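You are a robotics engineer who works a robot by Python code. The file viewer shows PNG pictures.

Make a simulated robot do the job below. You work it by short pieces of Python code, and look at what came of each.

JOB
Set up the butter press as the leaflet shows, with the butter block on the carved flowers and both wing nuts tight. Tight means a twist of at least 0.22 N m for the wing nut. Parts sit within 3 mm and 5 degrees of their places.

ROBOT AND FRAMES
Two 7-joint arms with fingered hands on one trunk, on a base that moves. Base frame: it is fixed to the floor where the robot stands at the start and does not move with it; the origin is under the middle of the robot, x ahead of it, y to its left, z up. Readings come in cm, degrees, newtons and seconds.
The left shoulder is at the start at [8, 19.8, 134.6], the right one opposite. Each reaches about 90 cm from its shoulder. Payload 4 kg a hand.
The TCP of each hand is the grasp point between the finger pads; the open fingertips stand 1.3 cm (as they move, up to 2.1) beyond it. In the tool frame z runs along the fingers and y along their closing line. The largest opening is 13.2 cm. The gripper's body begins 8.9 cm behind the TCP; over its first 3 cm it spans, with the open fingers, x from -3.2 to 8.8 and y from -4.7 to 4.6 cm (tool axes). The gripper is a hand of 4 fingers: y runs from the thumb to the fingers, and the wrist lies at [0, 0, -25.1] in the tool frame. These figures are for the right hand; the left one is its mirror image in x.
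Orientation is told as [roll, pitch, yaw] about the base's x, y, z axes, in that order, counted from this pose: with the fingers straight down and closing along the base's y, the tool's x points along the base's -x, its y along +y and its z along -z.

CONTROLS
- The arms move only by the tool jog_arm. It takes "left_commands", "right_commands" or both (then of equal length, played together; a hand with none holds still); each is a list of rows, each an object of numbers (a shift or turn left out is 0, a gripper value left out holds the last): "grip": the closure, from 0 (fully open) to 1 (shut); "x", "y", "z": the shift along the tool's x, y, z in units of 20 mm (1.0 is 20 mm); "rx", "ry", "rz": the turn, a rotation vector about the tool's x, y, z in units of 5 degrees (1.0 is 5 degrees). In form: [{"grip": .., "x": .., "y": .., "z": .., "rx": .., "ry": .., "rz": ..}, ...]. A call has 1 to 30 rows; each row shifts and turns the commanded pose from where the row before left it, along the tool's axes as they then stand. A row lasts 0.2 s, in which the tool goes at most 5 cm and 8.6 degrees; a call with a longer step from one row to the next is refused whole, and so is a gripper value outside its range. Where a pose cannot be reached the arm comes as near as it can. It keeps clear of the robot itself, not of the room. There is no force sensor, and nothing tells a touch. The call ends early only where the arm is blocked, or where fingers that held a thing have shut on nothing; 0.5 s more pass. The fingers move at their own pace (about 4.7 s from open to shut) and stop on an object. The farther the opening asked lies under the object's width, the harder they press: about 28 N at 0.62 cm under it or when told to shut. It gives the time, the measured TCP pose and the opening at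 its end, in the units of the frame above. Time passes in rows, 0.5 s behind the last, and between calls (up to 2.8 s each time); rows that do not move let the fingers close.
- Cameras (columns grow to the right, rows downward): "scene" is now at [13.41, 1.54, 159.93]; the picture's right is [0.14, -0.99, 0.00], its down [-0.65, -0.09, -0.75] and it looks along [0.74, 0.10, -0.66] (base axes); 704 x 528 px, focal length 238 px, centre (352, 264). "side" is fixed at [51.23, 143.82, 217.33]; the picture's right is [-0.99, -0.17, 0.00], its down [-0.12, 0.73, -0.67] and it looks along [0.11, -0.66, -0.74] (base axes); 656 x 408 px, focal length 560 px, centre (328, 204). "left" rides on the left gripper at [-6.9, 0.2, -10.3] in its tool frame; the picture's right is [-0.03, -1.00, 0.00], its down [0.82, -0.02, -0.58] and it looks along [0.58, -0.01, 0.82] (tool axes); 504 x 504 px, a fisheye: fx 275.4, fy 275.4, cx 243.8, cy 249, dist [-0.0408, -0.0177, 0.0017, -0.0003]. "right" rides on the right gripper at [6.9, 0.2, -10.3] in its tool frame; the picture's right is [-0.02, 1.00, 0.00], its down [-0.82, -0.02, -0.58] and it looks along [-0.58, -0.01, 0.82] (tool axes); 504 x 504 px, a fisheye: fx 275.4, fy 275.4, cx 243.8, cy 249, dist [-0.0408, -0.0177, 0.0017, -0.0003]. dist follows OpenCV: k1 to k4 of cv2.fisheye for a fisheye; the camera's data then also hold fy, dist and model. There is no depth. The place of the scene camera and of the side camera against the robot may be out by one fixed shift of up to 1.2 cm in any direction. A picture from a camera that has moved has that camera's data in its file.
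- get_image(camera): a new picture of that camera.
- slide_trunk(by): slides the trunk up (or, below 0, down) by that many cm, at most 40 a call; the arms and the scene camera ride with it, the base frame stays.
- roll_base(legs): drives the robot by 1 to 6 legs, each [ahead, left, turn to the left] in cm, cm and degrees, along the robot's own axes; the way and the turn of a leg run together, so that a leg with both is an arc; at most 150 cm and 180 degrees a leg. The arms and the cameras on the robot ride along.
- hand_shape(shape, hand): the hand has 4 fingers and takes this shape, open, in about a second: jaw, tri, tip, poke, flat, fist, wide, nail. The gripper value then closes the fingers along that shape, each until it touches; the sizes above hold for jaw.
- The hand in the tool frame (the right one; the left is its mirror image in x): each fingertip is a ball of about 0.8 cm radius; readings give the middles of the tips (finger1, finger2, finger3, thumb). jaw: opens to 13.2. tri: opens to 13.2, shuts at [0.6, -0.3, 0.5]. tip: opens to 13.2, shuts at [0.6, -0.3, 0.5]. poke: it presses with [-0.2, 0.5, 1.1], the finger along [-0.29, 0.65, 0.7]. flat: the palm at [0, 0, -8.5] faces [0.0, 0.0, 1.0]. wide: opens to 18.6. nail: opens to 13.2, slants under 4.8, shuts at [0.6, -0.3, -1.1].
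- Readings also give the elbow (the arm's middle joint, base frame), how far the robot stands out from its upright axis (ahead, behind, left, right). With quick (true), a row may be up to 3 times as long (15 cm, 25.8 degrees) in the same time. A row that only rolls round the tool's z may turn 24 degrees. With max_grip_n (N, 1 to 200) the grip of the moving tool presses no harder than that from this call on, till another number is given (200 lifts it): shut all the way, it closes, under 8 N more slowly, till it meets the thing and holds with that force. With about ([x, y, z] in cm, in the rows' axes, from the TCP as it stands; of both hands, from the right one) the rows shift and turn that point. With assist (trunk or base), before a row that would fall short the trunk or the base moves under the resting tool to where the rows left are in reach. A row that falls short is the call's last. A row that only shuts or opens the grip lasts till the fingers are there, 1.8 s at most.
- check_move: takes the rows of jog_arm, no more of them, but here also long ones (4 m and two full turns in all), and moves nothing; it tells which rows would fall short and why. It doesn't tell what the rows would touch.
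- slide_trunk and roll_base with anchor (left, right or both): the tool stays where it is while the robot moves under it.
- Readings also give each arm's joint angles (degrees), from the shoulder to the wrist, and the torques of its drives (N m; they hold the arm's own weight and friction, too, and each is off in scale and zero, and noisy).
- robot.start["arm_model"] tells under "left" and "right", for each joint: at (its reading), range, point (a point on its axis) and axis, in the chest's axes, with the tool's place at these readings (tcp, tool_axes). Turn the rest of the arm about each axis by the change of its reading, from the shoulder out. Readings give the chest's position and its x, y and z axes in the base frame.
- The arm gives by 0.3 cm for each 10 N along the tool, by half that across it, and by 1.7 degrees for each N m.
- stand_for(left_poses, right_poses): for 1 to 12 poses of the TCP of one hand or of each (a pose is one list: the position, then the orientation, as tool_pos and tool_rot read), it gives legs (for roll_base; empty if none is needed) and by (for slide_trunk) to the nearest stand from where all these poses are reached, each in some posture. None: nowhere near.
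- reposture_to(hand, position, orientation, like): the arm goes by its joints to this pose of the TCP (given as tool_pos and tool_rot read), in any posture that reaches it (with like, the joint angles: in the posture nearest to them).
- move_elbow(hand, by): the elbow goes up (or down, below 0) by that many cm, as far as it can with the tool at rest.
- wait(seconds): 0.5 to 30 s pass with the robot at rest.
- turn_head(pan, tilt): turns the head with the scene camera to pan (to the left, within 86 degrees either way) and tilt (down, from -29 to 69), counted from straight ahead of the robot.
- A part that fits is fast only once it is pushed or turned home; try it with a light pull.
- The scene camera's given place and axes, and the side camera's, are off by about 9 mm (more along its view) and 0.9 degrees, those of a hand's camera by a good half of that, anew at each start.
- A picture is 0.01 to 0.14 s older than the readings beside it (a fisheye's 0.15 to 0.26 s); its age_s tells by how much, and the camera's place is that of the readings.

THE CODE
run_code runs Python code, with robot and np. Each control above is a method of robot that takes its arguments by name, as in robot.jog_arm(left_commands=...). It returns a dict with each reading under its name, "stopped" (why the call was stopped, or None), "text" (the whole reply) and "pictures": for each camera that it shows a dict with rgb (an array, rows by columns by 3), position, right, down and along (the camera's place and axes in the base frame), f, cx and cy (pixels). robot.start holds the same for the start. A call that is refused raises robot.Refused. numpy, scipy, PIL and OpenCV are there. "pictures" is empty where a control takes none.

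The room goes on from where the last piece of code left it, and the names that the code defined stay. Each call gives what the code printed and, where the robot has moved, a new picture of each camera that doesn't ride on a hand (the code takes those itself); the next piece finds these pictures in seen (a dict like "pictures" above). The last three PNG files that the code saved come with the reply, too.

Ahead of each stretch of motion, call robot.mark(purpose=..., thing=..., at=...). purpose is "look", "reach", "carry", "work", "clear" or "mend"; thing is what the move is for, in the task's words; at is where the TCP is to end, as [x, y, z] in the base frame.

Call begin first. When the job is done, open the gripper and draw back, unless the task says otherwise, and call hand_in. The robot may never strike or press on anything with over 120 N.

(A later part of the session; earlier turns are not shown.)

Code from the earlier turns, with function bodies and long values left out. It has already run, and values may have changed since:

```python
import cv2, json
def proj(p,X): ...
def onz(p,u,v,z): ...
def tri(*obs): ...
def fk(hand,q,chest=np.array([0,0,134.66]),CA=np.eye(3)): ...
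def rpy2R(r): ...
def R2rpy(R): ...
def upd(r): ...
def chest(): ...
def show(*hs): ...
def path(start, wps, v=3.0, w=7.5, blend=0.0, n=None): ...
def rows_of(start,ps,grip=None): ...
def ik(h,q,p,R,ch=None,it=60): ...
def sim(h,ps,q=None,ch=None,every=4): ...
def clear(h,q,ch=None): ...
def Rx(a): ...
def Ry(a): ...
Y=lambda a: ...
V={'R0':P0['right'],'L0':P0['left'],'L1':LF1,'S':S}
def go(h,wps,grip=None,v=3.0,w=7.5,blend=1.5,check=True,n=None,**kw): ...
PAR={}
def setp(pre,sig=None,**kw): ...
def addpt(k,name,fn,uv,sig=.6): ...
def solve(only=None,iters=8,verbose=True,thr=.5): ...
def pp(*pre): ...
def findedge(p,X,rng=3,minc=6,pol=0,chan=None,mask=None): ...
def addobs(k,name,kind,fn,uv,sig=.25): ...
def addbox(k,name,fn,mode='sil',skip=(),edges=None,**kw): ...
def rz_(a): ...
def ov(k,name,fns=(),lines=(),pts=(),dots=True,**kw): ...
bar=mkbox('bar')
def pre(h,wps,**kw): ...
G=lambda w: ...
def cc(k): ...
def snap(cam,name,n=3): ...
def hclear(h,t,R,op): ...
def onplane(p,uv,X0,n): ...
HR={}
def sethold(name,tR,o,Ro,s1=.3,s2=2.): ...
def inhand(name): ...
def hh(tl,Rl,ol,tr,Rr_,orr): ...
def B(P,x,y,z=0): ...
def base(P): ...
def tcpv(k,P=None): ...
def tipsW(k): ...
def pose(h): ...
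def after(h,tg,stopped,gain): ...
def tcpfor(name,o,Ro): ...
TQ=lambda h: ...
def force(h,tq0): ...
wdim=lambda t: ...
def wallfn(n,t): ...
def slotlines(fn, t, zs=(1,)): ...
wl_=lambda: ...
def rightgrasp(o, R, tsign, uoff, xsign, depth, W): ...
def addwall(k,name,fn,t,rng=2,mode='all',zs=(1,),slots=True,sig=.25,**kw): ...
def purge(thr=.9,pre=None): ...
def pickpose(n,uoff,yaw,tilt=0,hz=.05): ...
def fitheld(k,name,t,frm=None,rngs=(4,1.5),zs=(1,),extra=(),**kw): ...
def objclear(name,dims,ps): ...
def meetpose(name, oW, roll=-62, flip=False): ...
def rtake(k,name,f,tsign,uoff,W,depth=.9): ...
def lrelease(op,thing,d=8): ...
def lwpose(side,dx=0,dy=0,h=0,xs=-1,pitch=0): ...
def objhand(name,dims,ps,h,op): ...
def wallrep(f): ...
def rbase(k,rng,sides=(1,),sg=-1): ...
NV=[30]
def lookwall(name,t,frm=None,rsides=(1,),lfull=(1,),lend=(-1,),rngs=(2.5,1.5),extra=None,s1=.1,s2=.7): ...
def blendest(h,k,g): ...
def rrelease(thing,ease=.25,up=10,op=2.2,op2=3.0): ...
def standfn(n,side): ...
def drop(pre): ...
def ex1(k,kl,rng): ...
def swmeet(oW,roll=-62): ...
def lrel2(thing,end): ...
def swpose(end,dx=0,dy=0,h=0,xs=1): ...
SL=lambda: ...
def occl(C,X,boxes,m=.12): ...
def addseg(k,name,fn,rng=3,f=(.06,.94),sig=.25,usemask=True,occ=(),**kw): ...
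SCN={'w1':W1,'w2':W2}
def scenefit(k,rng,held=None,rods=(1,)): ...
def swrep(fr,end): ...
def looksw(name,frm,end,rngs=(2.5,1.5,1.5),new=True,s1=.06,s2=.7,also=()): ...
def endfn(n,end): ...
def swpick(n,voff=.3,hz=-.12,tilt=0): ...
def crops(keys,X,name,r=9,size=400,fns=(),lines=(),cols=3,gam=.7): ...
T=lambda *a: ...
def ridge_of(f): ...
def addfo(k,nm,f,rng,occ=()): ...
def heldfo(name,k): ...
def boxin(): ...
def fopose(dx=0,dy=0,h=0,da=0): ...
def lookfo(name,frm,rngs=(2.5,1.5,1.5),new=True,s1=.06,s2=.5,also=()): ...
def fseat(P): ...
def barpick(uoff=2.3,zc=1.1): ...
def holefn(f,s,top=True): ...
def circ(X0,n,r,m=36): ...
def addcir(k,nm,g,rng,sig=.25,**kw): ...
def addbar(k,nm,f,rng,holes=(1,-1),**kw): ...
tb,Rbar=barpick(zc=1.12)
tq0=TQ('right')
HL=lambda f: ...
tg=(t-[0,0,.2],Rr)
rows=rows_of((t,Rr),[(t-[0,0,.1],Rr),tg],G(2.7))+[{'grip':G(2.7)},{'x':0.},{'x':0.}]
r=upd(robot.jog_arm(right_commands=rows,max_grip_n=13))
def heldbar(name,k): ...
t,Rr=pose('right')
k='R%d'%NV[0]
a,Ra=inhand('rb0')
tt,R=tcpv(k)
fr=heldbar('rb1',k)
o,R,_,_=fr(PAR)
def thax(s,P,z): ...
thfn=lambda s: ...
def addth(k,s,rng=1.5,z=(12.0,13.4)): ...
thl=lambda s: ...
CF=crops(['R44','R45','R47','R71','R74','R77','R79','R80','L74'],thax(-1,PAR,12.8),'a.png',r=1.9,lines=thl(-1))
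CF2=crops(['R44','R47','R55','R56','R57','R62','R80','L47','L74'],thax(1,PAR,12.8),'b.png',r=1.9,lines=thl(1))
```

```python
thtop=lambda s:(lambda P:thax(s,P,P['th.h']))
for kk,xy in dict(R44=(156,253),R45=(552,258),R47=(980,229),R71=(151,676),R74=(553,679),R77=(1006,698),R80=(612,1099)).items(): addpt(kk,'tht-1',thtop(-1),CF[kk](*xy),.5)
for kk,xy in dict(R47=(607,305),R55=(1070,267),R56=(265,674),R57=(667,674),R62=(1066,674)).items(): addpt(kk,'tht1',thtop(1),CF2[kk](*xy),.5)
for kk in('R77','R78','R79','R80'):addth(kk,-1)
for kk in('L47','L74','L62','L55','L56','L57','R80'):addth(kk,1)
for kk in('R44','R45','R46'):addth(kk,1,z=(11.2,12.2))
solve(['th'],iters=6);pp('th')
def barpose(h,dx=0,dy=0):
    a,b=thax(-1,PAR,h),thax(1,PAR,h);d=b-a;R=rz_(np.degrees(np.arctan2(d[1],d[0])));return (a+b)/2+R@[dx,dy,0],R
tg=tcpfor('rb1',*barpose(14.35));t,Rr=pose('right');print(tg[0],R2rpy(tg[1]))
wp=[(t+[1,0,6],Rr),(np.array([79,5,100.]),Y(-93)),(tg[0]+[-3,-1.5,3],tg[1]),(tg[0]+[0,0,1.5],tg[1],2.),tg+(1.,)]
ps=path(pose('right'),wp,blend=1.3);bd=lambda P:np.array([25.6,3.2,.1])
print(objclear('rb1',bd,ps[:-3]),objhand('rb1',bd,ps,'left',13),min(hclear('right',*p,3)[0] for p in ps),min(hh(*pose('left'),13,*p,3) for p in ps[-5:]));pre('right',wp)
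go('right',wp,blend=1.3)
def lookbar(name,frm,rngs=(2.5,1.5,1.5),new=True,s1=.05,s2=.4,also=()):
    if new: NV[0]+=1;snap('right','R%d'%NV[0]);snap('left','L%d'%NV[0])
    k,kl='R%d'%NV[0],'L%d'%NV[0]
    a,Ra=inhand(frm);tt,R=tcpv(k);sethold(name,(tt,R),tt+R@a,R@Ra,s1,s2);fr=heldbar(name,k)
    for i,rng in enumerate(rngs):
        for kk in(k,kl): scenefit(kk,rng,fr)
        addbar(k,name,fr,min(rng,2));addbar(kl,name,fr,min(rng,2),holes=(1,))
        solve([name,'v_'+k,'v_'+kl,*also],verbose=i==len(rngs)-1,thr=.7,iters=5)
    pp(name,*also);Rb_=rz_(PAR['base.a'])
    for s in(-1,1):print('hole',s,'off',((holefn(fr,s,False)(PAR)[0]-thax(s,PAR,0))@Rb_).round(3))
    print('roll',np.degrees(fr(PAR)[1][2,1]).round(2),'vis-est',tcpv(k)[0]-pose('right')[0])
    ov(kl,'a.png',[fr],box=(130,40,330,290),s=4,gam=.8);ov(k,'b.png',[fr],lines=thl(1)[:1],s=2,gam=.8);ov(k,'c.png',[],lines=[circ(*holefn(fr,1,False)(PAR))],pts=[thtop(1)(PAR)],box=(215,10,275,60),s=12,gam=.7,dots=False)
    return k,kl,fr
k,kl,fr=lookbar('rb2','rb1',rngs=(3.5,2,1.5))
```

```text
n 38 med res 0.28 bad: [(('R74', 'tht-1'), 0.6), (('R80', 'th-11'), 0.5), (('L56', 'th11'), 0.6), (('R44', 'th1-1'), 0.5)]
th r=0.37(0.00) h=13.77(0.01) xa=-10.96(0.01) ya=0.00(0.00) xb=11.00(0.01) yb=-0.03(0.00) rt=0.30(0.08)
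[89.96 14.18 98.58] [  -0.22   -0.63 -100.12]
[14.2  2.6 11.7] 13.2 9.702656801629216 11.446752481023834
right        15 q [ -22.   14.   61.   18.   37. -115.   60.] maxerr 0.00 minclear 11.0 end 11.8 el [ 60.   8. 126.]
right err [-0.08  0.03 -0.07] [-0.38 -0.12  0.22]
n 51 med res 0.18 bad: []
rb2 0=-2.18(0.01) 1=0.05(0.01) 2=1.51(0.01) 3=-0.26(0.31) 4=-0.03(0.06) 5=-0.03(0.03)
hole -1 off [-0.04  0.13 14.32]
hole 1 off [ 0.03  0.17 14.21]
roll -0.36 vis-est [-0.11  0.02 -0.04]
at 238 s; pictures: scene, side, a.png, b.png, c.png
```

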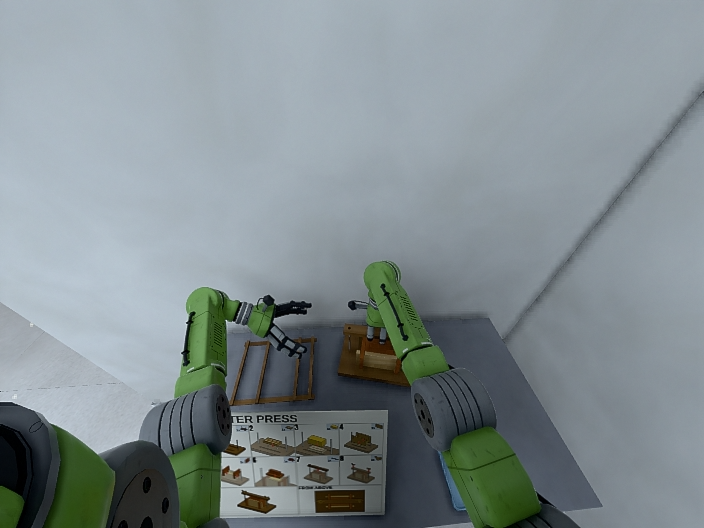

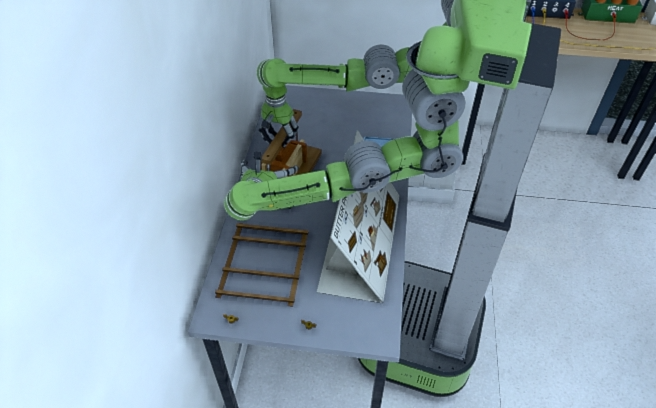

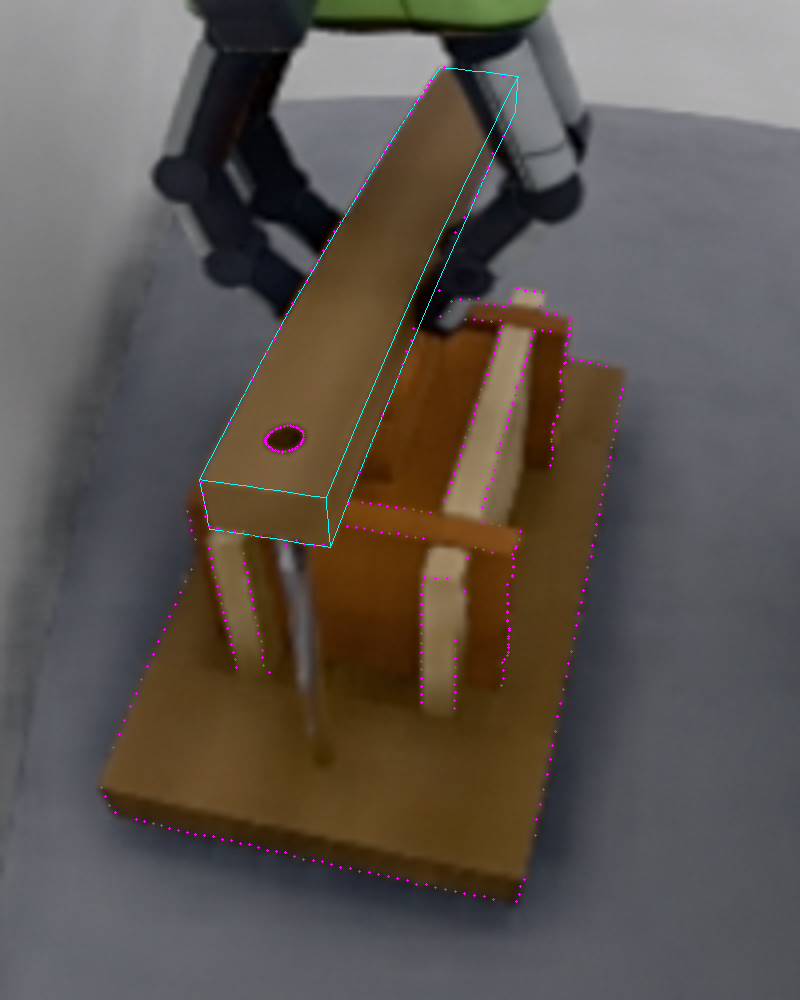

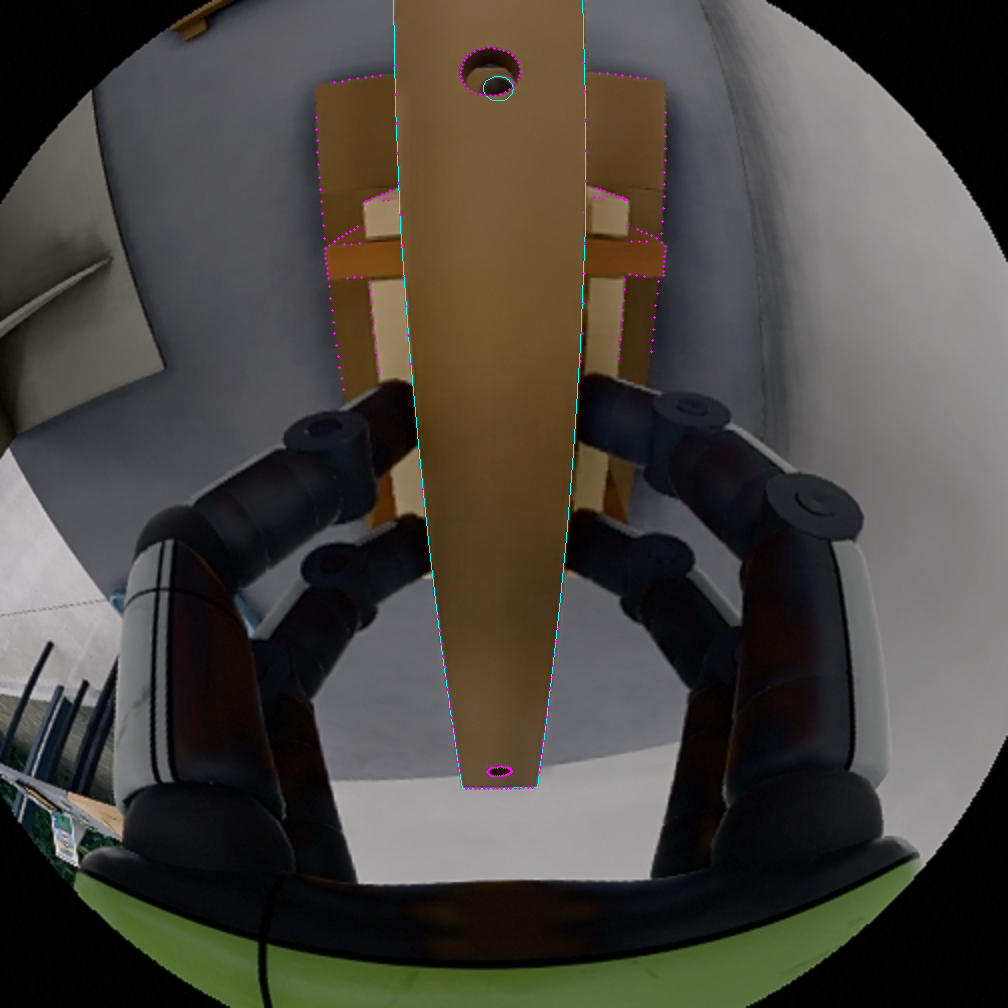

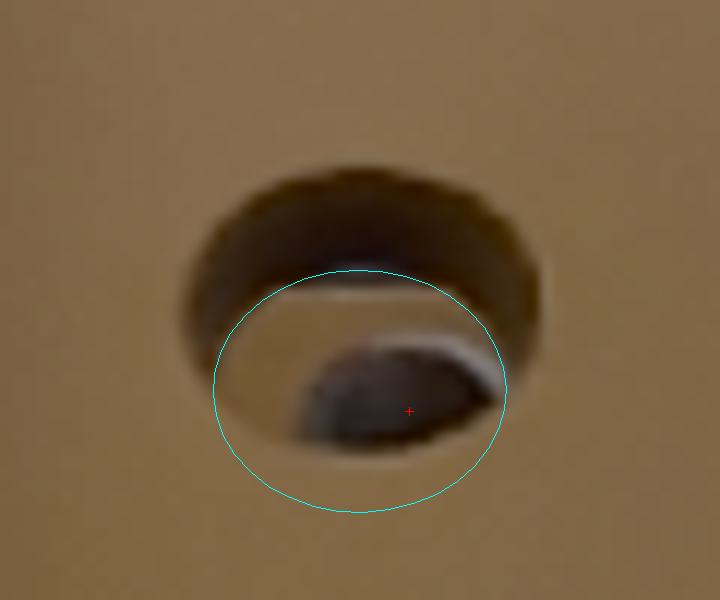

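```python
blendest('right',k,.75);tq0=TQ('right')
go('right',[tcpfor('rb2',*barpose(13.92))+(.2,),tcpfor('rb2',*barpose(13.4))+(.26,)],blend=0)
Fz=force('right',tq0);print('F',Fz)
k,kl,fr=lookbar('rb3','rb2')
```

```text
right err [0.09 0.05 0.07] [ 0.1  -0.28  0.17]
F [-0.8   1.04  0.66]
n 51 med res 0.19 bad: [(('R86', 'e2(0, 0, 1)'), 0.7)]
rb3 0=-2.19(0.01) 1=0.05(0.01) 2=1.50(0.01) 3=0.02(0.32) 4=-0.02(0.06) 5=0.10(0.03)
hole -1 off [ 0.01 -0.08 13.38]
hole 1 off [ 0.07 -0.1  13.41]
roll -0.15 vis-est [ 0.09  0.02 -0.01]
at 239 s; pictures: scene, side, a.png, b.png, c.png
```

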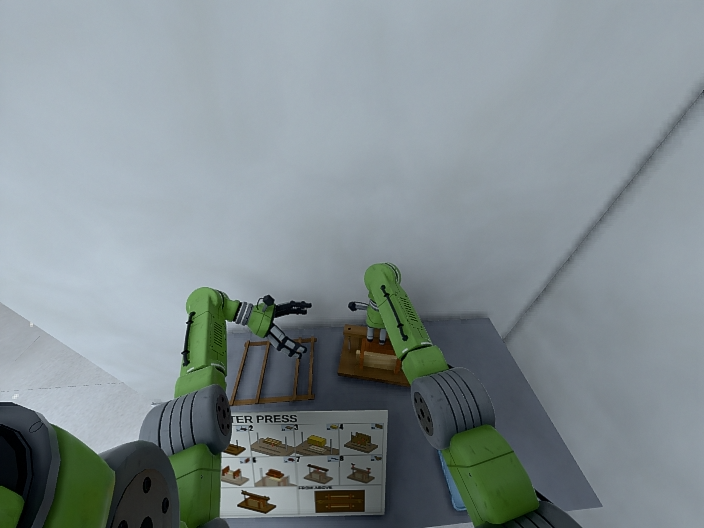

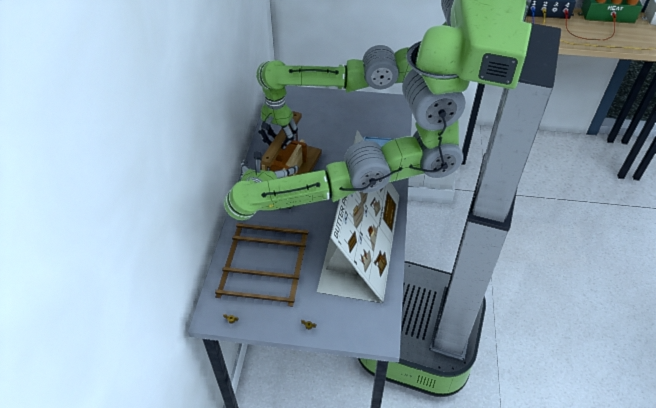

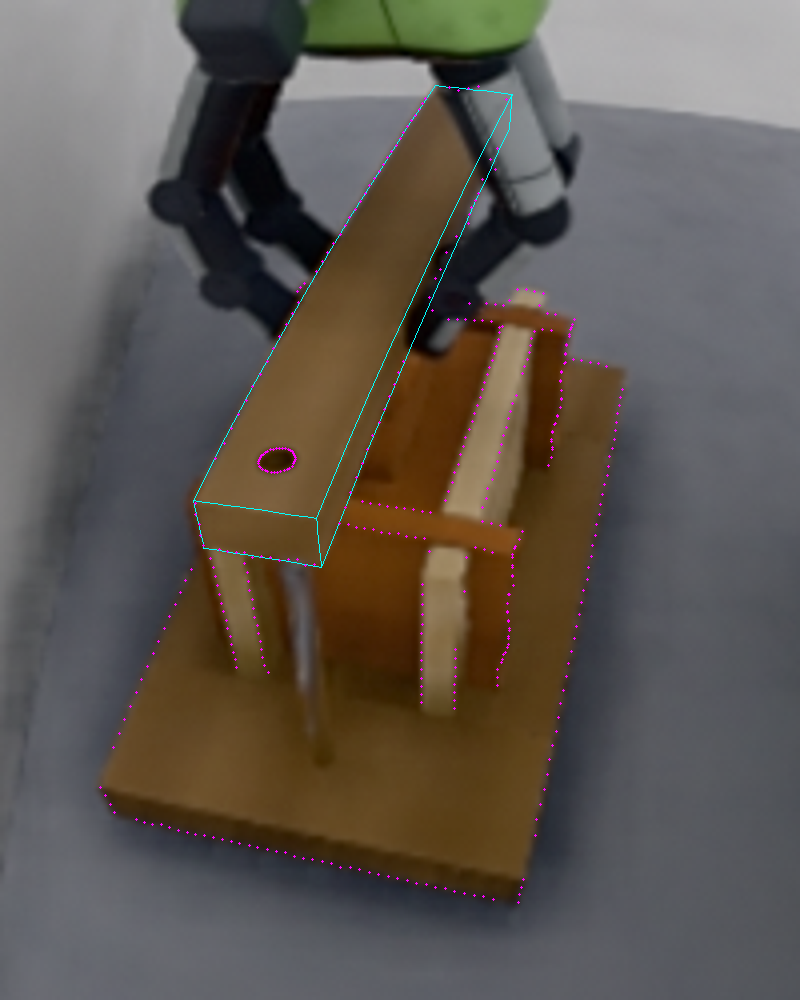

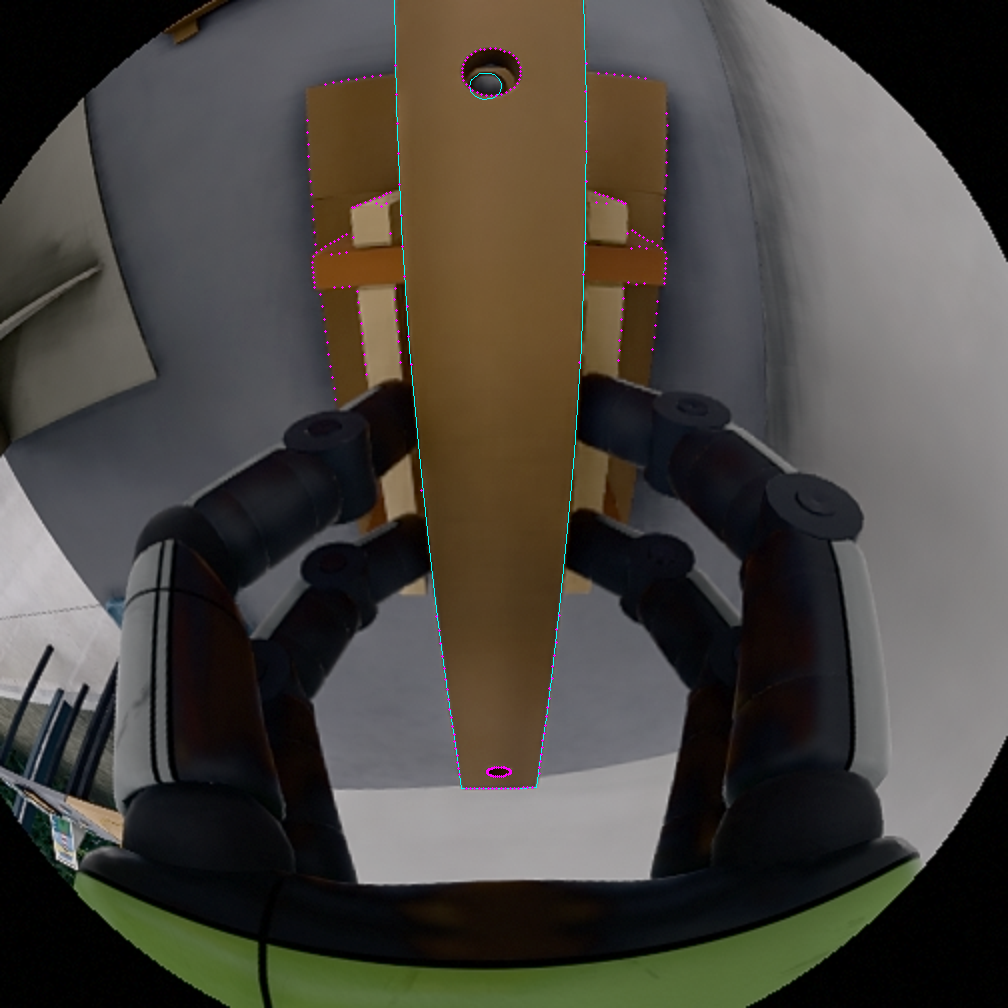

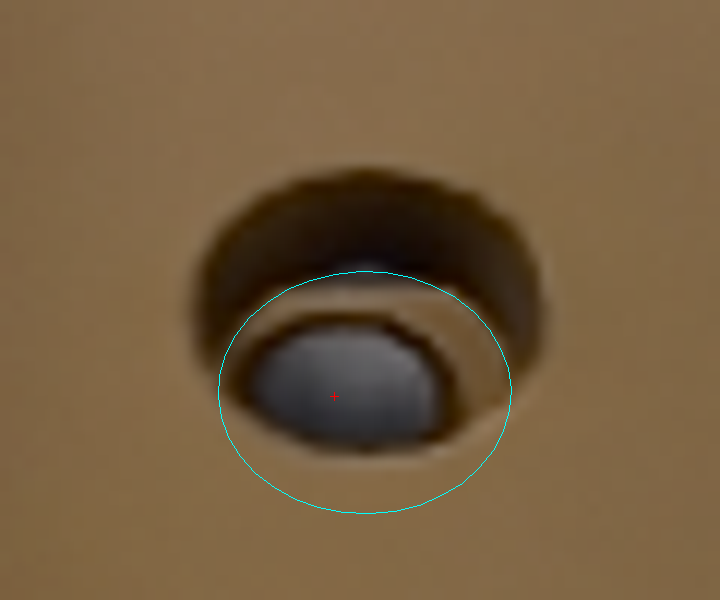

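```python
blendest('right',k,.5);tq0=TQ('right')
go('right',[tcpfor('rb3',*barpose(10.55))+(.6,),tcpfor('rb3',*barpose(10.12))+(.22,)],blend=0)
Fz=force('right',tq0);print('F',Fz)
k,kl,fr=lookbar('rb4','rb3')
```

```text
right err [0.04 0.01 0.15] [ 0.02 -0.27  0.15]
F [ 0.4  -0.84 -3.97]
n 57 med res 0.20 bad: [(('L87', 'e1(2, 1, 0)'), 1.2), (('L87', 'e2(1, 0, 1)'), 0.8), (('L87', 'rb4(1, 0, 1)'), 0.9)]
rb4 0=-2.13(0.01) 1=0.06(0.01) 2=1.43(0.01) 3=0.07(0.33) 4=0.02(0.06) 5=0.09(0.04)
hole -1 off [ 0.03 -0.06 10.34]
hole 1 off [ 0.09 -0.09 10.35]
roll -0.09 vis-est [ 0.06 -0.    0.15]
at 242 s; pictures: scene, side, a.png, b.png, c.png
```

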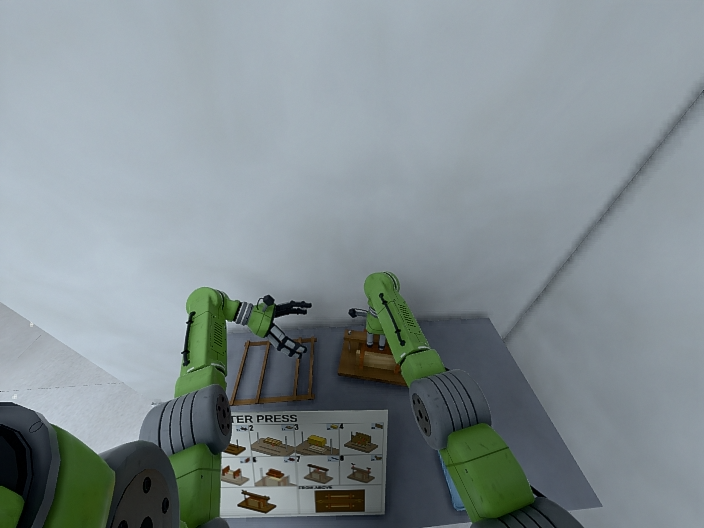

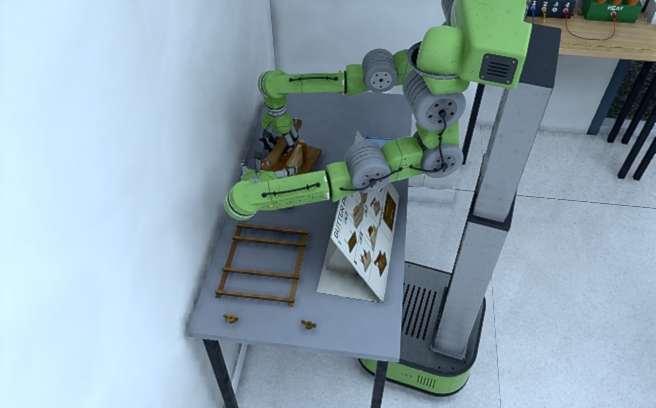

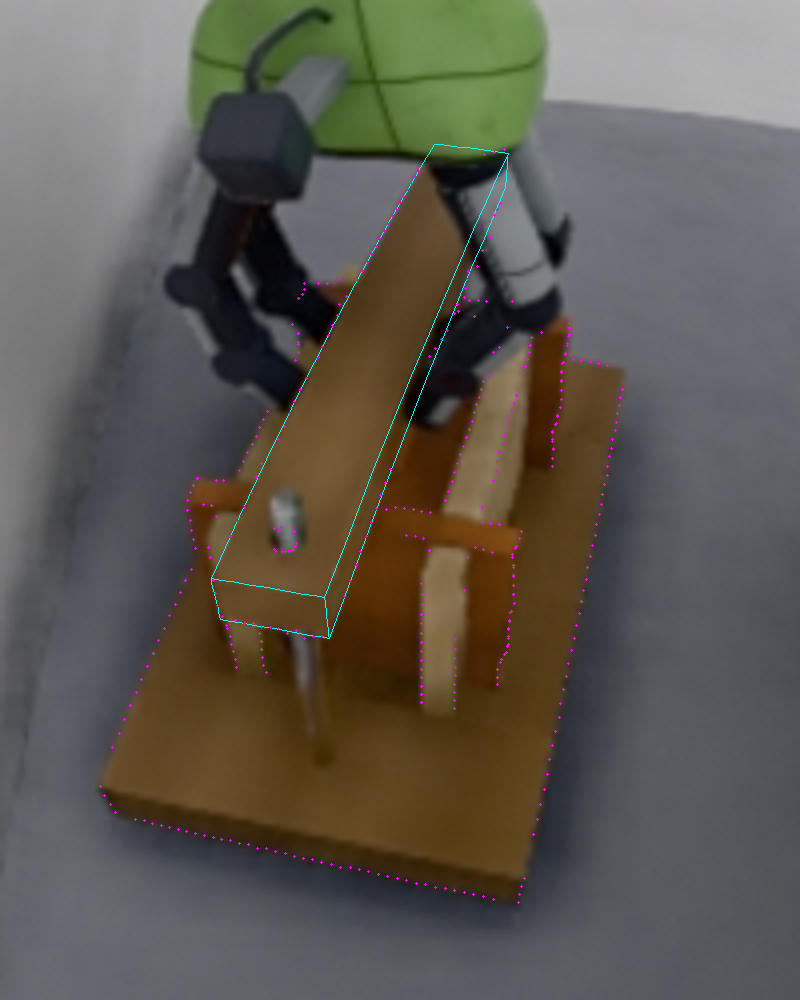

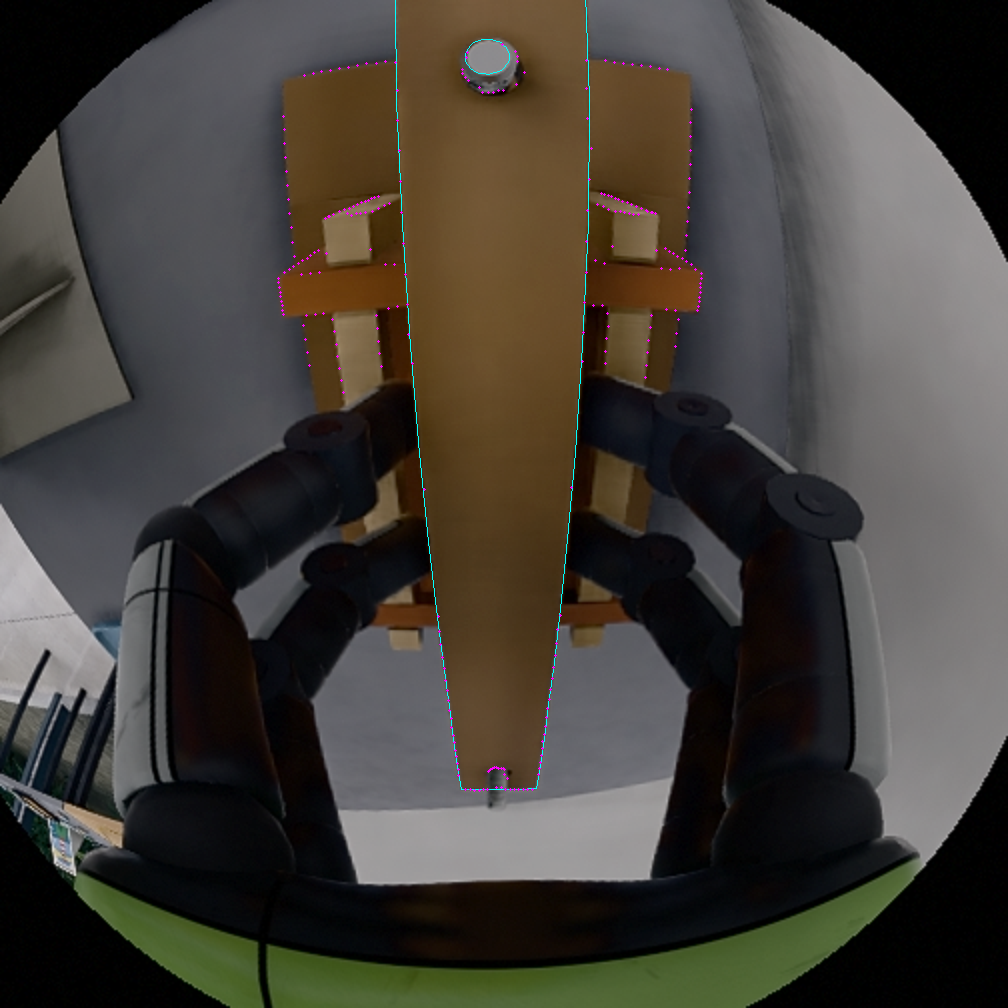

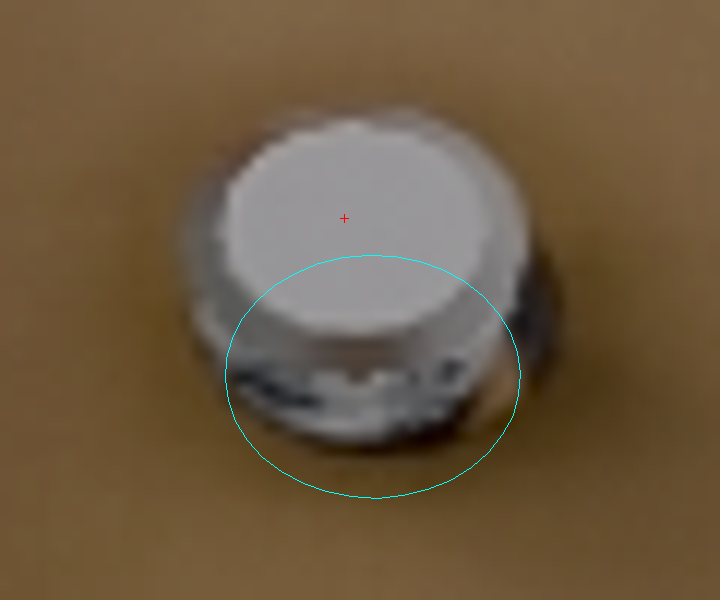

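```python
addpt(k,'tht1',thtop(1),(215+356/12-.5,10+226/12-.5),.5);solve(['th','v_'+k],verbose=False,iters=4);pp('th')
def best(X,n=12):
    out=[]
    for kk in V:
        try:p=cc(kk)
        except Exception: continue
        uv=proj(p,X)[0];d=np.linalg.norm(X-p['position'])
        if (X-p['position'])@p['along']<=0 or not(10<uv[0]<p['rgb'].shape[1]-10 and 10<uv[1]<p['rgb'].shape[0]-10):continue
        pa=p['rgb'][int(uv[1])-3:int(uv[1])+4,int(uv[0])-3:int(uv[0])+4].reshape(-1,3).mean(0)
        if pa[0]-pa[2]>25: out.append((round(p['f']/d,1),kk))
    return sorted(out)[::-1][:n]
X1,X2=np.array([70,68.5,81.]),np.array([91,70,81.])
b1,b2=best(X1,30),best(X2,30);print(b1,b2)
CF=crops([b[1] for b in b1[:12]],X1,'a.png',r=4,size=300,cols=4);CF2=crops([b[1] for b in b2[:12]],X2,'b.png',r=4,size=300,cols=4)
```

```text
th r=0.37(0.00) h=13.77(0.01) xa=-10.96(0.01) ya=0.00(0.00) xb=10.99(0.01) yb=-0.03(0.00) rt=0.30(0.08)
[(np.float64(18.1), 'L5'), (np.float64(14.0), 'L4'), (np.float64(13.1), 'L9'), (np.float64(12.5), 'L10'), (np.float64(10.8), 'L37'), (np.float64(10.7), 'L8'), (np.float64(10.0), 'L7'), (np.float64(10.0), 'L6'), (np.float64(10.0), 'L39'), (np.float64(9.8), 'L36'), (np.float64(9.6), 'L35'), (np.float64(8.6), 'L3'), (np.float64(6.3), 'L51'), (np.float64(6.3), 'L50'), (np.float64(6.3), 'L49'), (np.float64(6.1), 'L48'), (np.float64(5.0), 'R8'), (np.float64(5.0), 'R7'), (np.float64(4.5), 'R70'), (np.float64(4.5), 'R69'), (np.float64(4.5), 'R6'), (np.float64(4.5), 'R54'), (np.float64(4.5), 'R53'), (np.float64(4.5), 'R42'), (np.float64(4.5), 'R41'), (np.float64(4.5), 'R20'), (np.float64(4.5), 'R19'), (np.float64(4.3), 'R68'), (np.float64(4.2), 'R52'), (np.float64(4.2), 'R40')] [(np.float64(10.8), 'L37'), (np.float64(10.7), 'L23'), (np.float64(10.5), 'L38'), (np.float64(10.3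), 'L24'), (np.float64(10.0), 'L39'), (np.float64(10.0), 'L22'), (np.float64(9.8), 'L36'), (np.float64(9.7), 'L35'), (np.float64(7.3), 'L7'), (np.float64(7.3), 'L6'), (np.float64(7.0), 'L10'), (np.float64(6.5), 'L8'), (np.float64(6.2), 'L3'), (np.float64(4.8), 'R8'), (np.float64(4.4), 'R70'), (np.float64(4.4), 'R54'), (np.float64(4.4), 'R53'), (np.float64(4.3), 'R20'), (np.float64(4.3), 'R19'), (np.float64(4.2), 'R42'), (np.float64(4.2), 'R41'), (np.float64(4.1), 'R52'), (np.float64(4.1), 'R16'), (np.float64(4.0), 'R40'), (np.float64(4.0), 'R18'), (np.float64(3.9), 'R32'), (np.float64(3.9), 'R17'), (np.float64(3.8), 'R46'), (np.float64(3.8), 'R45'), (np.float64(3.8), 'R44')]
at 242 s; pictures: a.png, b.png
```

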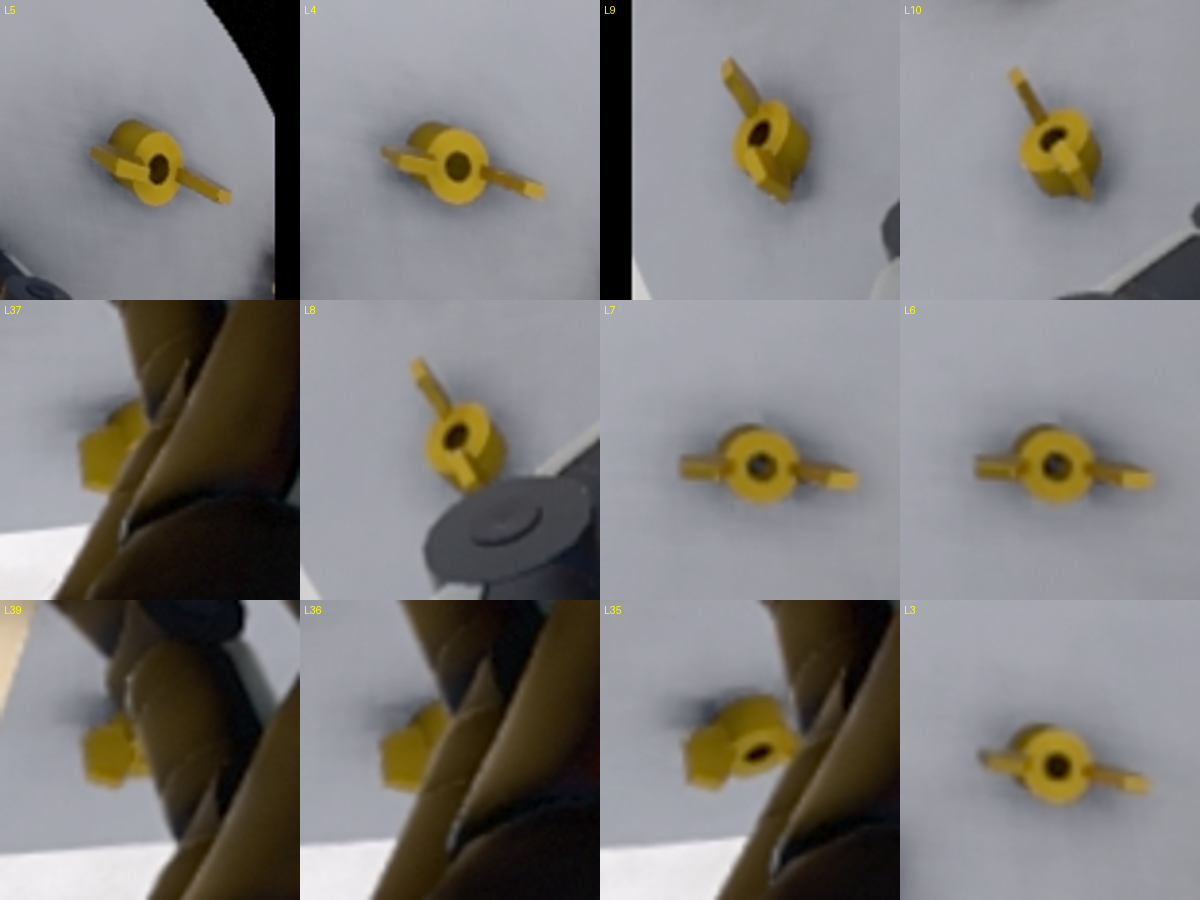

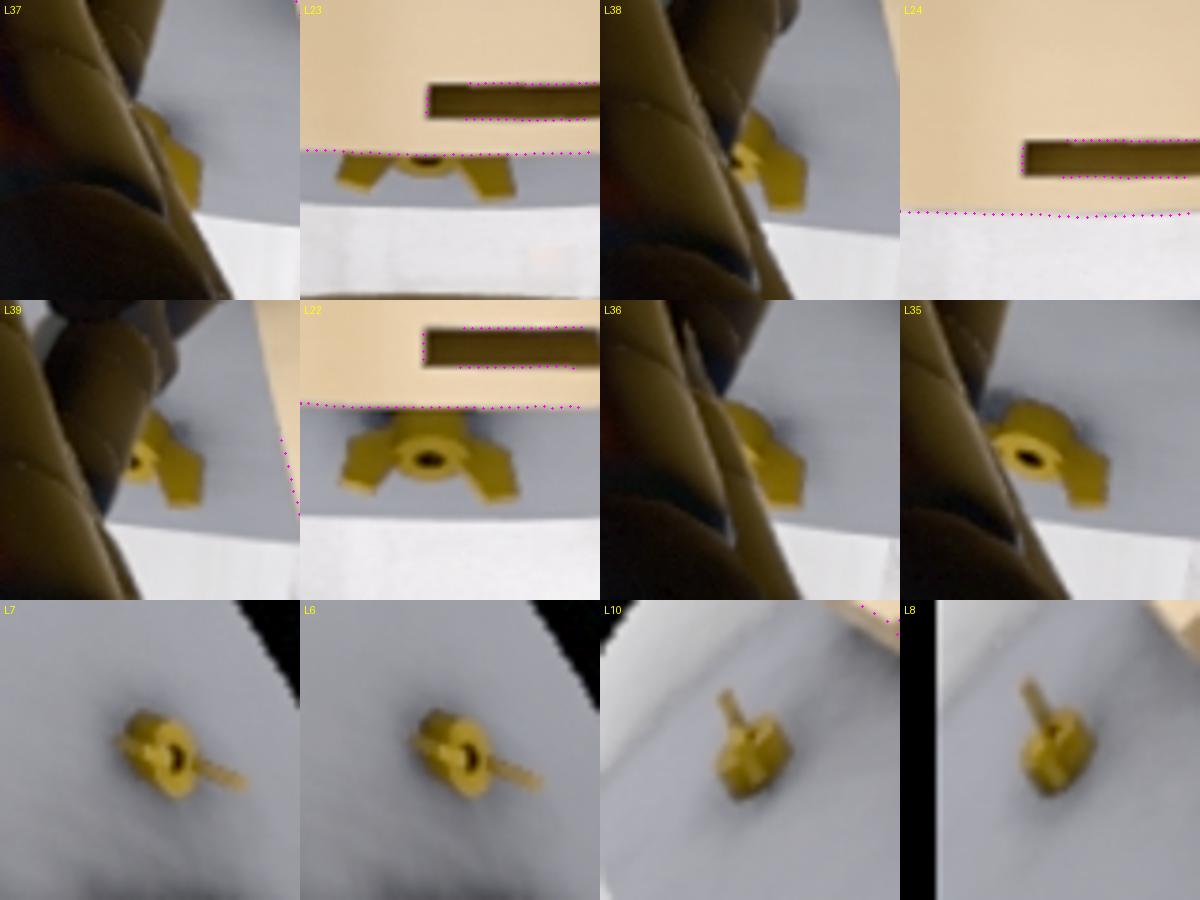

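```python
T2=lambda *a:tri(*[(cc(kk),*CF2[kk](x,y)) for kk,x,y in a])
h1=T(('L5',158,169),('L4',458,166),('L9',760,133),('L7',762,466),('L8',456,436),('L35',759,752),('L3',1057,767));print(h1)
h2=T2(('L22',430,459),('L35',1028,458),('L7',174,758),('L8',1053,729));print(h2)
wa=T(('L5',224,197),('L4',534,190),('L9',728,68),('L7',843,480),('L8',419,367),('L10',1016,75),('L3',1135,784));print(wa)
wb=T(('L5',127,169),('L4',412,161),('L9',755,163),('L10',1069,157));print(wb)
d=wa[0]-h1[0];print('ang1',np.degrees(np.arctan2(d[1],d[0])),np.hypot(*d[:2]))
p=cc('L22');A=onz(p,*CF2['L22'](357,487),wa[0][2]);B2=onz(p,*CF2['L22'](501,499),wa[0][2]);d=B2-A;print(A,B2,np.degrees(np.arctan2(d[1],d[0])))
u=d/np.linalg.norm(d);n=np.cross([0,0,1],u)
for xy in((486,497),(519,494),(510,449),(470,432),(464,462),(375,485),(341,478),(350,434),(392,424)):
    X=onplane(p,CF2['L22'](*xy),h2[0]-.2*n,n)-h2[0];print(round(X@u,2),round(X[2]+h2[0][2]-79.88,2))
p=cc('L4');print([np.linalg.norm(onz(p,*CF['L4'](*xy),h1[0][2])-h1[0]).round(2) for xy in((457,128),(459,205),(488,160),(458,152),(458,180))])
print('wing t',np.linalg.norm(onz(p,*CF['L4'](535,183),wa[0][2])-onz(p,*CF['L4'](533,197),wa[0][2])))
```

```text
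(array([70.12, 68.13, 81.17]), [0.03973078068730373, 0.08272341926279074, 0.12709700463348475, 0.060774220229042365, 0.08987683240267859, 0.02682807993054315, 0.0879356375181984])
(array([91.63, 69.86, 81.3 ]), [0.011952935210988449, 0.02065466585735501, 0.16354477178775653, 0.17095639404992582])
(array([71.95, 67.84, 82.22]), [0.060570206139754994, 0.06768819198115796, 0.13723163859722484, 0.02997258278648286, 0.09660054008955239, 0.13482324351058805, 0.14256507242071387])
(array([68.32, 68.42, 82.14]), [0.047520526221346164, 0.16324222267344077, 0.14757153123655212, 0.09775454977129319])
ang1 -8.904237910945849 1.8595551095586347
[93.44 69.98 82.22] [89.81 70.28 82.22] 175.29781211498934
1.45 2.35
2.31 2.19
2.14 0.74
1.09 0.27
0.91 1.29
-1.36 2.27
-2.22 2.16
-2.06 0.72
-0.98 0.24
[np.float64(1.08), np.float64(0.97), np.float64(0.97), np.float64(0.45), np.float64(0.3)]
wing t 0.3799680933698815
at 242 s; pictures: none, as the robot has not moved
```

```python
N1=np.array([70.12,68.13,79.88]);N2=np.array([91.63,69.95,79.88]);A1,A2=-8.9,-4.7
c0,Rc=chest();print(c0)
for dz in(0,-4,-8,-12):
    ch=(c0+[0,0,dz],Rc);print('dz',dz)
    for nm,p_,yaw,q0 in(('near nut',N1+[0,0,1.8],A1,[50,-25,70,40,30,-95,60]),('far nut',N2+[0,0,1.8],A2,[40,10,40,30,30,-95,80]),('rod-1',thax(-1,PAR,15.8),-25,[-35,20,50,25,40,-115,150]),('rod-1 hi',thax(-1,PAR,19),-25,[-35,20,50,25,40,-115,150]),('rod+1',thax(1,PAR,15.8),-11,[-15,0,50,45,40,-115,150])):
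        q,e=ik('left',np.array(q0,float),p_,Y(yaw),ch);print('  ',nm,q.round(0),'e%.2f'%e,'clear %.1f'%clear('left',q,ch),fk('left',q,*ch)[2][3].round(0))
    q,e=ik('right',np.array([-8,0,50,45,40,-115,0.]),thax(-1,PAR,14),Y(-50),ch);print('   right',q.round(0),e,clear('right',q,ch))
S=seen['side'];S_=cc('S3');print(onz(S_,243,349,0),onz(S_,236,378,0),onz(S_,276,82,0))
show('left')
```

```text
[ 34.99  24.39 142.37]
dz 0
   near nut [ 56. -26.  66.  38.  28. -93.  62.] e0.01 clear 0.2 [ 50.  47. 117.]
   far nut [ 40.  44.   8.  15.  22. -78.  76.] e0.00 clear 7.9 [ 69.  56. 122.]
   rod-1 [ -35.   42.   30.   17.   34. -108.  144.] e0.00 clear 13.6 [ 66.  23. 128.]
   rod-1 hi [ -35.   40.   36.   17.   37. -113.  147.] e0.00 clear 15.2 [ 66.  23. 129.]
   rod+1 [ -14.    9.   53.   39.   45. -127.  147.] e0.00 clear 8.3 [ 64.  35. 121.]
   right [  -7.    4.   54.   42.   44. -125.    1.] 0.003682907402494556 11.817242746746153
dz -4
   near nut [  56.  -31.   73.   41.   31. -100.   65.] e0.00 clear -0.3 [ 50.  46. 114.]
   far nut [ 40.  31.  26.  19.  27. -91.  81.] e0.01 clear 4.2 [ 67.  55. 118.]
   rod-1 [ -35.   40.   37.   17.   38. -115.  148.] e0.00 clear 11.9 [ 66.  23. 125.]
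   rod-1 hi [ -35.   40.   42.   16.   41. -120.  151.] e0.00 clear 13.5 [ 66.  23. 127.]
   rod+1 [ -14.    9.   59.   38.   50. -134.  152.] e0.00 clear 6.0 [ 64.  35. 119.]
   right [  -7.    4.   61.   41.   49. -133.    6.] 0.001289364169084249 10.757176446364895
dz -8
   near nut [  56.  -35.   80.   43.   34. -107.   69.] e0.00 clear -0.7 [ 49.  46. 111.]
   far nut [  40.   25.   36.   22.   31. -100.   85.] e0.00 clear 1.1 [ 66.  55. 114.]
   rod-1 [ -35.   40.   43.   15.   42. -121.  151.] e0.00 clear 9.9 [ 66.  23. 123.]
   rod-1 hi [ -35.   41.   46.   14.   45. -126.  154.] e0.01 clear 11.0 [ 66.  23. 125.]
   rod+1 [ -14.    9.   65.   35.   55. -141.  157.] e0.00 clear 3.9 [ 64.  35. 117.]
   right [  -7.    4.   67.   38.   54. -140.   11.] 0.0003404626222634456 9.856655561037169
dz -12
   near nut [  56.  -38.   87.   44.   38. -114.   72.] e0.00 clear -1.0 [ 49.  46. 109.]
   far nut [  40.   21.   44.   24.   35. -108.   89.] e0.00 clear -2.0 [ 66.  54. 111.]
   rod-1 [ -35.   42.   47.   13.   45. -127.  155.] e0.01 clear 7.5 [ 66.  23. 121.]
   rod-1 hi [ -35.   44.   49.   11.   48. -132.  158.] e0.00 clear 8.6 [ 66.  23. 123.]
   rod+1 [ -14.   11.   71.   30.   60. -148.  163.] e0.00 clear 2.3 [ 65.  34. 115.]
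   right [  -7.    5.   74.   34.   59. -147.   16.] 3.262709971041947e-05 9.138903824341186
[106.31  39.69   0.  ] [105.61  52.65   0.  ] [ 136.66 -146.31    0.  ]
left [87.04, 36.57, 105.91] [-0.8, -61.3, -88.7] w 13.03 q [30.6, -11.0, 81.3, 16.3, 109.1, -135.1, 37.3] el [58.75, 47.4, 123.59] 
   tq [-0.24, 10.28, 13.13, 6.0, 0.95, 0.51, -0.08] tips [[-1.82, 7.34, 0.53], [1.8, 7.28, 0.56], [1.8, -7.24, 0.48], [-1.76, -7.3, 0.6]]
t 241.6 chest [34.99, 24.39, 142.37] base [34.82, 24.39, -9.6]
at 242 s; pictures: none, as the robot has not moved
```

```python
rrelease('bar',ease=.18,up=5,op=4.3,op2=4.6)
def bseat(P):
    return B(P,P['bb.x'],P['bb.y'],P['bb.z']),rz_(P['base.a']+P['bb.a'])@Ry(P['bb.p'])@Rx(P['bb.r']),np.array([-P['bar.L']/2,-P['bar.W']/2,0]),np.array([P['bar.L']/2,P['bar.W']/2,P['bar.H']])
setp('bb',x=(.07,.1),y=(-.08,.1),z=(10.33,.1),a=(-.1,.5),p=(0,.3),r=(0,.5));SCN['bb']=bseat
NV[0]+=1;k,kl='R%d'%NV[0],'L%d'%NV[0];snap('right',k);snap('left',kl)
for rng in(2,1.5):
    for kk in(k,kl):scenefit(kk,rng)
    solve(['bb','v_'+k,'v_'+kl],iters=5,thr=.8)
pp('bb');ov(k,'a.png',[bseat],lines=thl(1)[:1]+thl(-1)[:1],s=2,gam=.8)
tn=N1+[0,0,1.85];Rn=Y(A1)
for wl in([(np.array([82,58,101.]),rpy2R([-10,-15,-30])),(tn+[3,-1,9],Rn),(tn+[0,0,5],Rn)],[(np.array([84,62,99.]),rpy2R([-5,-8,-20])),(tn+[0,0,5],Rn)]):
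    ps=path(pose('left'),wl,blend=1.5);q=sim('left',ps+[(tn,Rn)],every=3);pre('left',wl+[(tn,Rn)]);print(min(hclear('left',*p,13)[0] for p in ps))
```

```text
right err [ 0.08 -0.07 -0.04] [-0.04 -0.12  0.16]
n 67 med res 0.20 bad: [(('R88', 'w1(2, 1, 1)'), 1.0), (('R88', 'w2(1, 0, 1)'), 2.0), (('R88', 'w2(2, 1, 1)'), 1.3), (('L88', 'e2(1, 1, 1)'), 1.2), (('L88', 'bb(2, 0, 1)'), 1.2)]
n 66 med res 0.16 bad: []
bb x=0.02(0.01) y=-0.06(0.01) z=10.31(0.01) a=0.02(0.06) p=0.03(0.07) r=0.08(0.37)
0 [ 87.  39. 105.] [ -6. -57. -79.] q [  33.  -15.   85.   18.  105. -134.   41.] e0.00 el [ 57.  48. 124.] wr [ 85.  60. 119.]
3 [ 85.  45. 104.] [-13. -43. -58.] q [  39.  -25.   93.   24.   91. -130.   51.] e0.00 el [ 54.  47. 124.] wr [ 81.  63. 122.]
6 [ 83.  52. 102.] [-13. -28. -42.] q [  42.  -29.   95.   30.   76. -127.   62.] e0.00 el [ 53.  47. 124.] wr [ 79.  64. 124.]
9 [ 81.  59. 100.] [-10. -14. -29.] q [  44.  -29.   94.   33.   60. -123.   70.] e0.00 el [ 53.  47. 124.] wr [ 78.  65. 124.]
12 [77. 64. 95.] [ -5.  -5. -17.] q [  48.  -32.   88.   38.   45. -115.   72.] e0.00 el [ 51.  47. 122.] wr [ 75.  66. 120.]
15 [72. 68. 89.] [-0. -0. -9.] q [  53.  -32.   79.   40.   33. -105.   70.] e0.00 el [ 50.  47. 119.] wr [ 72.  68. 114.]
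17 [70. 68. 82.] [ 0.  0. -9.] q [ 56. -26.  67.  37.  28. -93.  62.] e0.00 el [ 50.  47. 117.] wr [ 70.  68. 107.]
left         19 q [ 56. -26.  67.  37.  28. -93.  62.] maxerr 0.00 minclear 0.3 end 0.3 el [ 50.  47. 117.]
7.030612814882932
0 [ 87.  39. 105.] [ -6. -57. -79.] q [  33.  -14.   84.   18.  104. -133.   40.] e0.00 el [ 57.  48. 124.] wr [ 85.  60. 119.]
3 [ 86.  46. 104.] [-13. -43. -57.] q [  38.  -22.   90.   24.   89. -128.   50.] e0.00 el [ 55.  48. 124.] wr [ 82.  63. 121.]
6 [ 85.  52. 102.] [-13. -28. -41.] q [  41.  -25.   92.   28.   73. -123.   60.] e0.00 el [ 54.  48. 124.] wr [ 80.  64. 123.]
9 [ 84.  59. 100.] [ -8. -14. -27.] q [  42.  -22.   90.   29.   56. -119.   72.] e0.00 el [ 55.  48. 124.] wr [ 81.  65. 124.]
12 [81. 64. 96.] [ -4.  -6. -17.] q [  45.  -24.   87.   31.   45. -114.   75.] e0.00 el [ 54.  48. 123.] wr [ 79.  66. 121.]
15 [74. 66. 90.] [ -2.  -2. -12.] q [  51.  -31.   82.   36.   37. -106.   70.] e0.00 el [ 51.  47. 120.] wr [ 73.  67. 116.]
18 [70. 68. 82.] [ 0.  0. -9.] q [ 56. -27.  68.  35.  27. -92.  62.] e0.00 el [ 50.  47. 117.] wr [ 70.  68. 107.]
left         20 q [ 56. -27.  68.  35.  27. -92.  62.] maxerr 0.00 minclear 0.4 end 0.4 el [ 50.  47. 117.]
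7.741018437172009
at 244 s; pictures: scene, side, a.png
```

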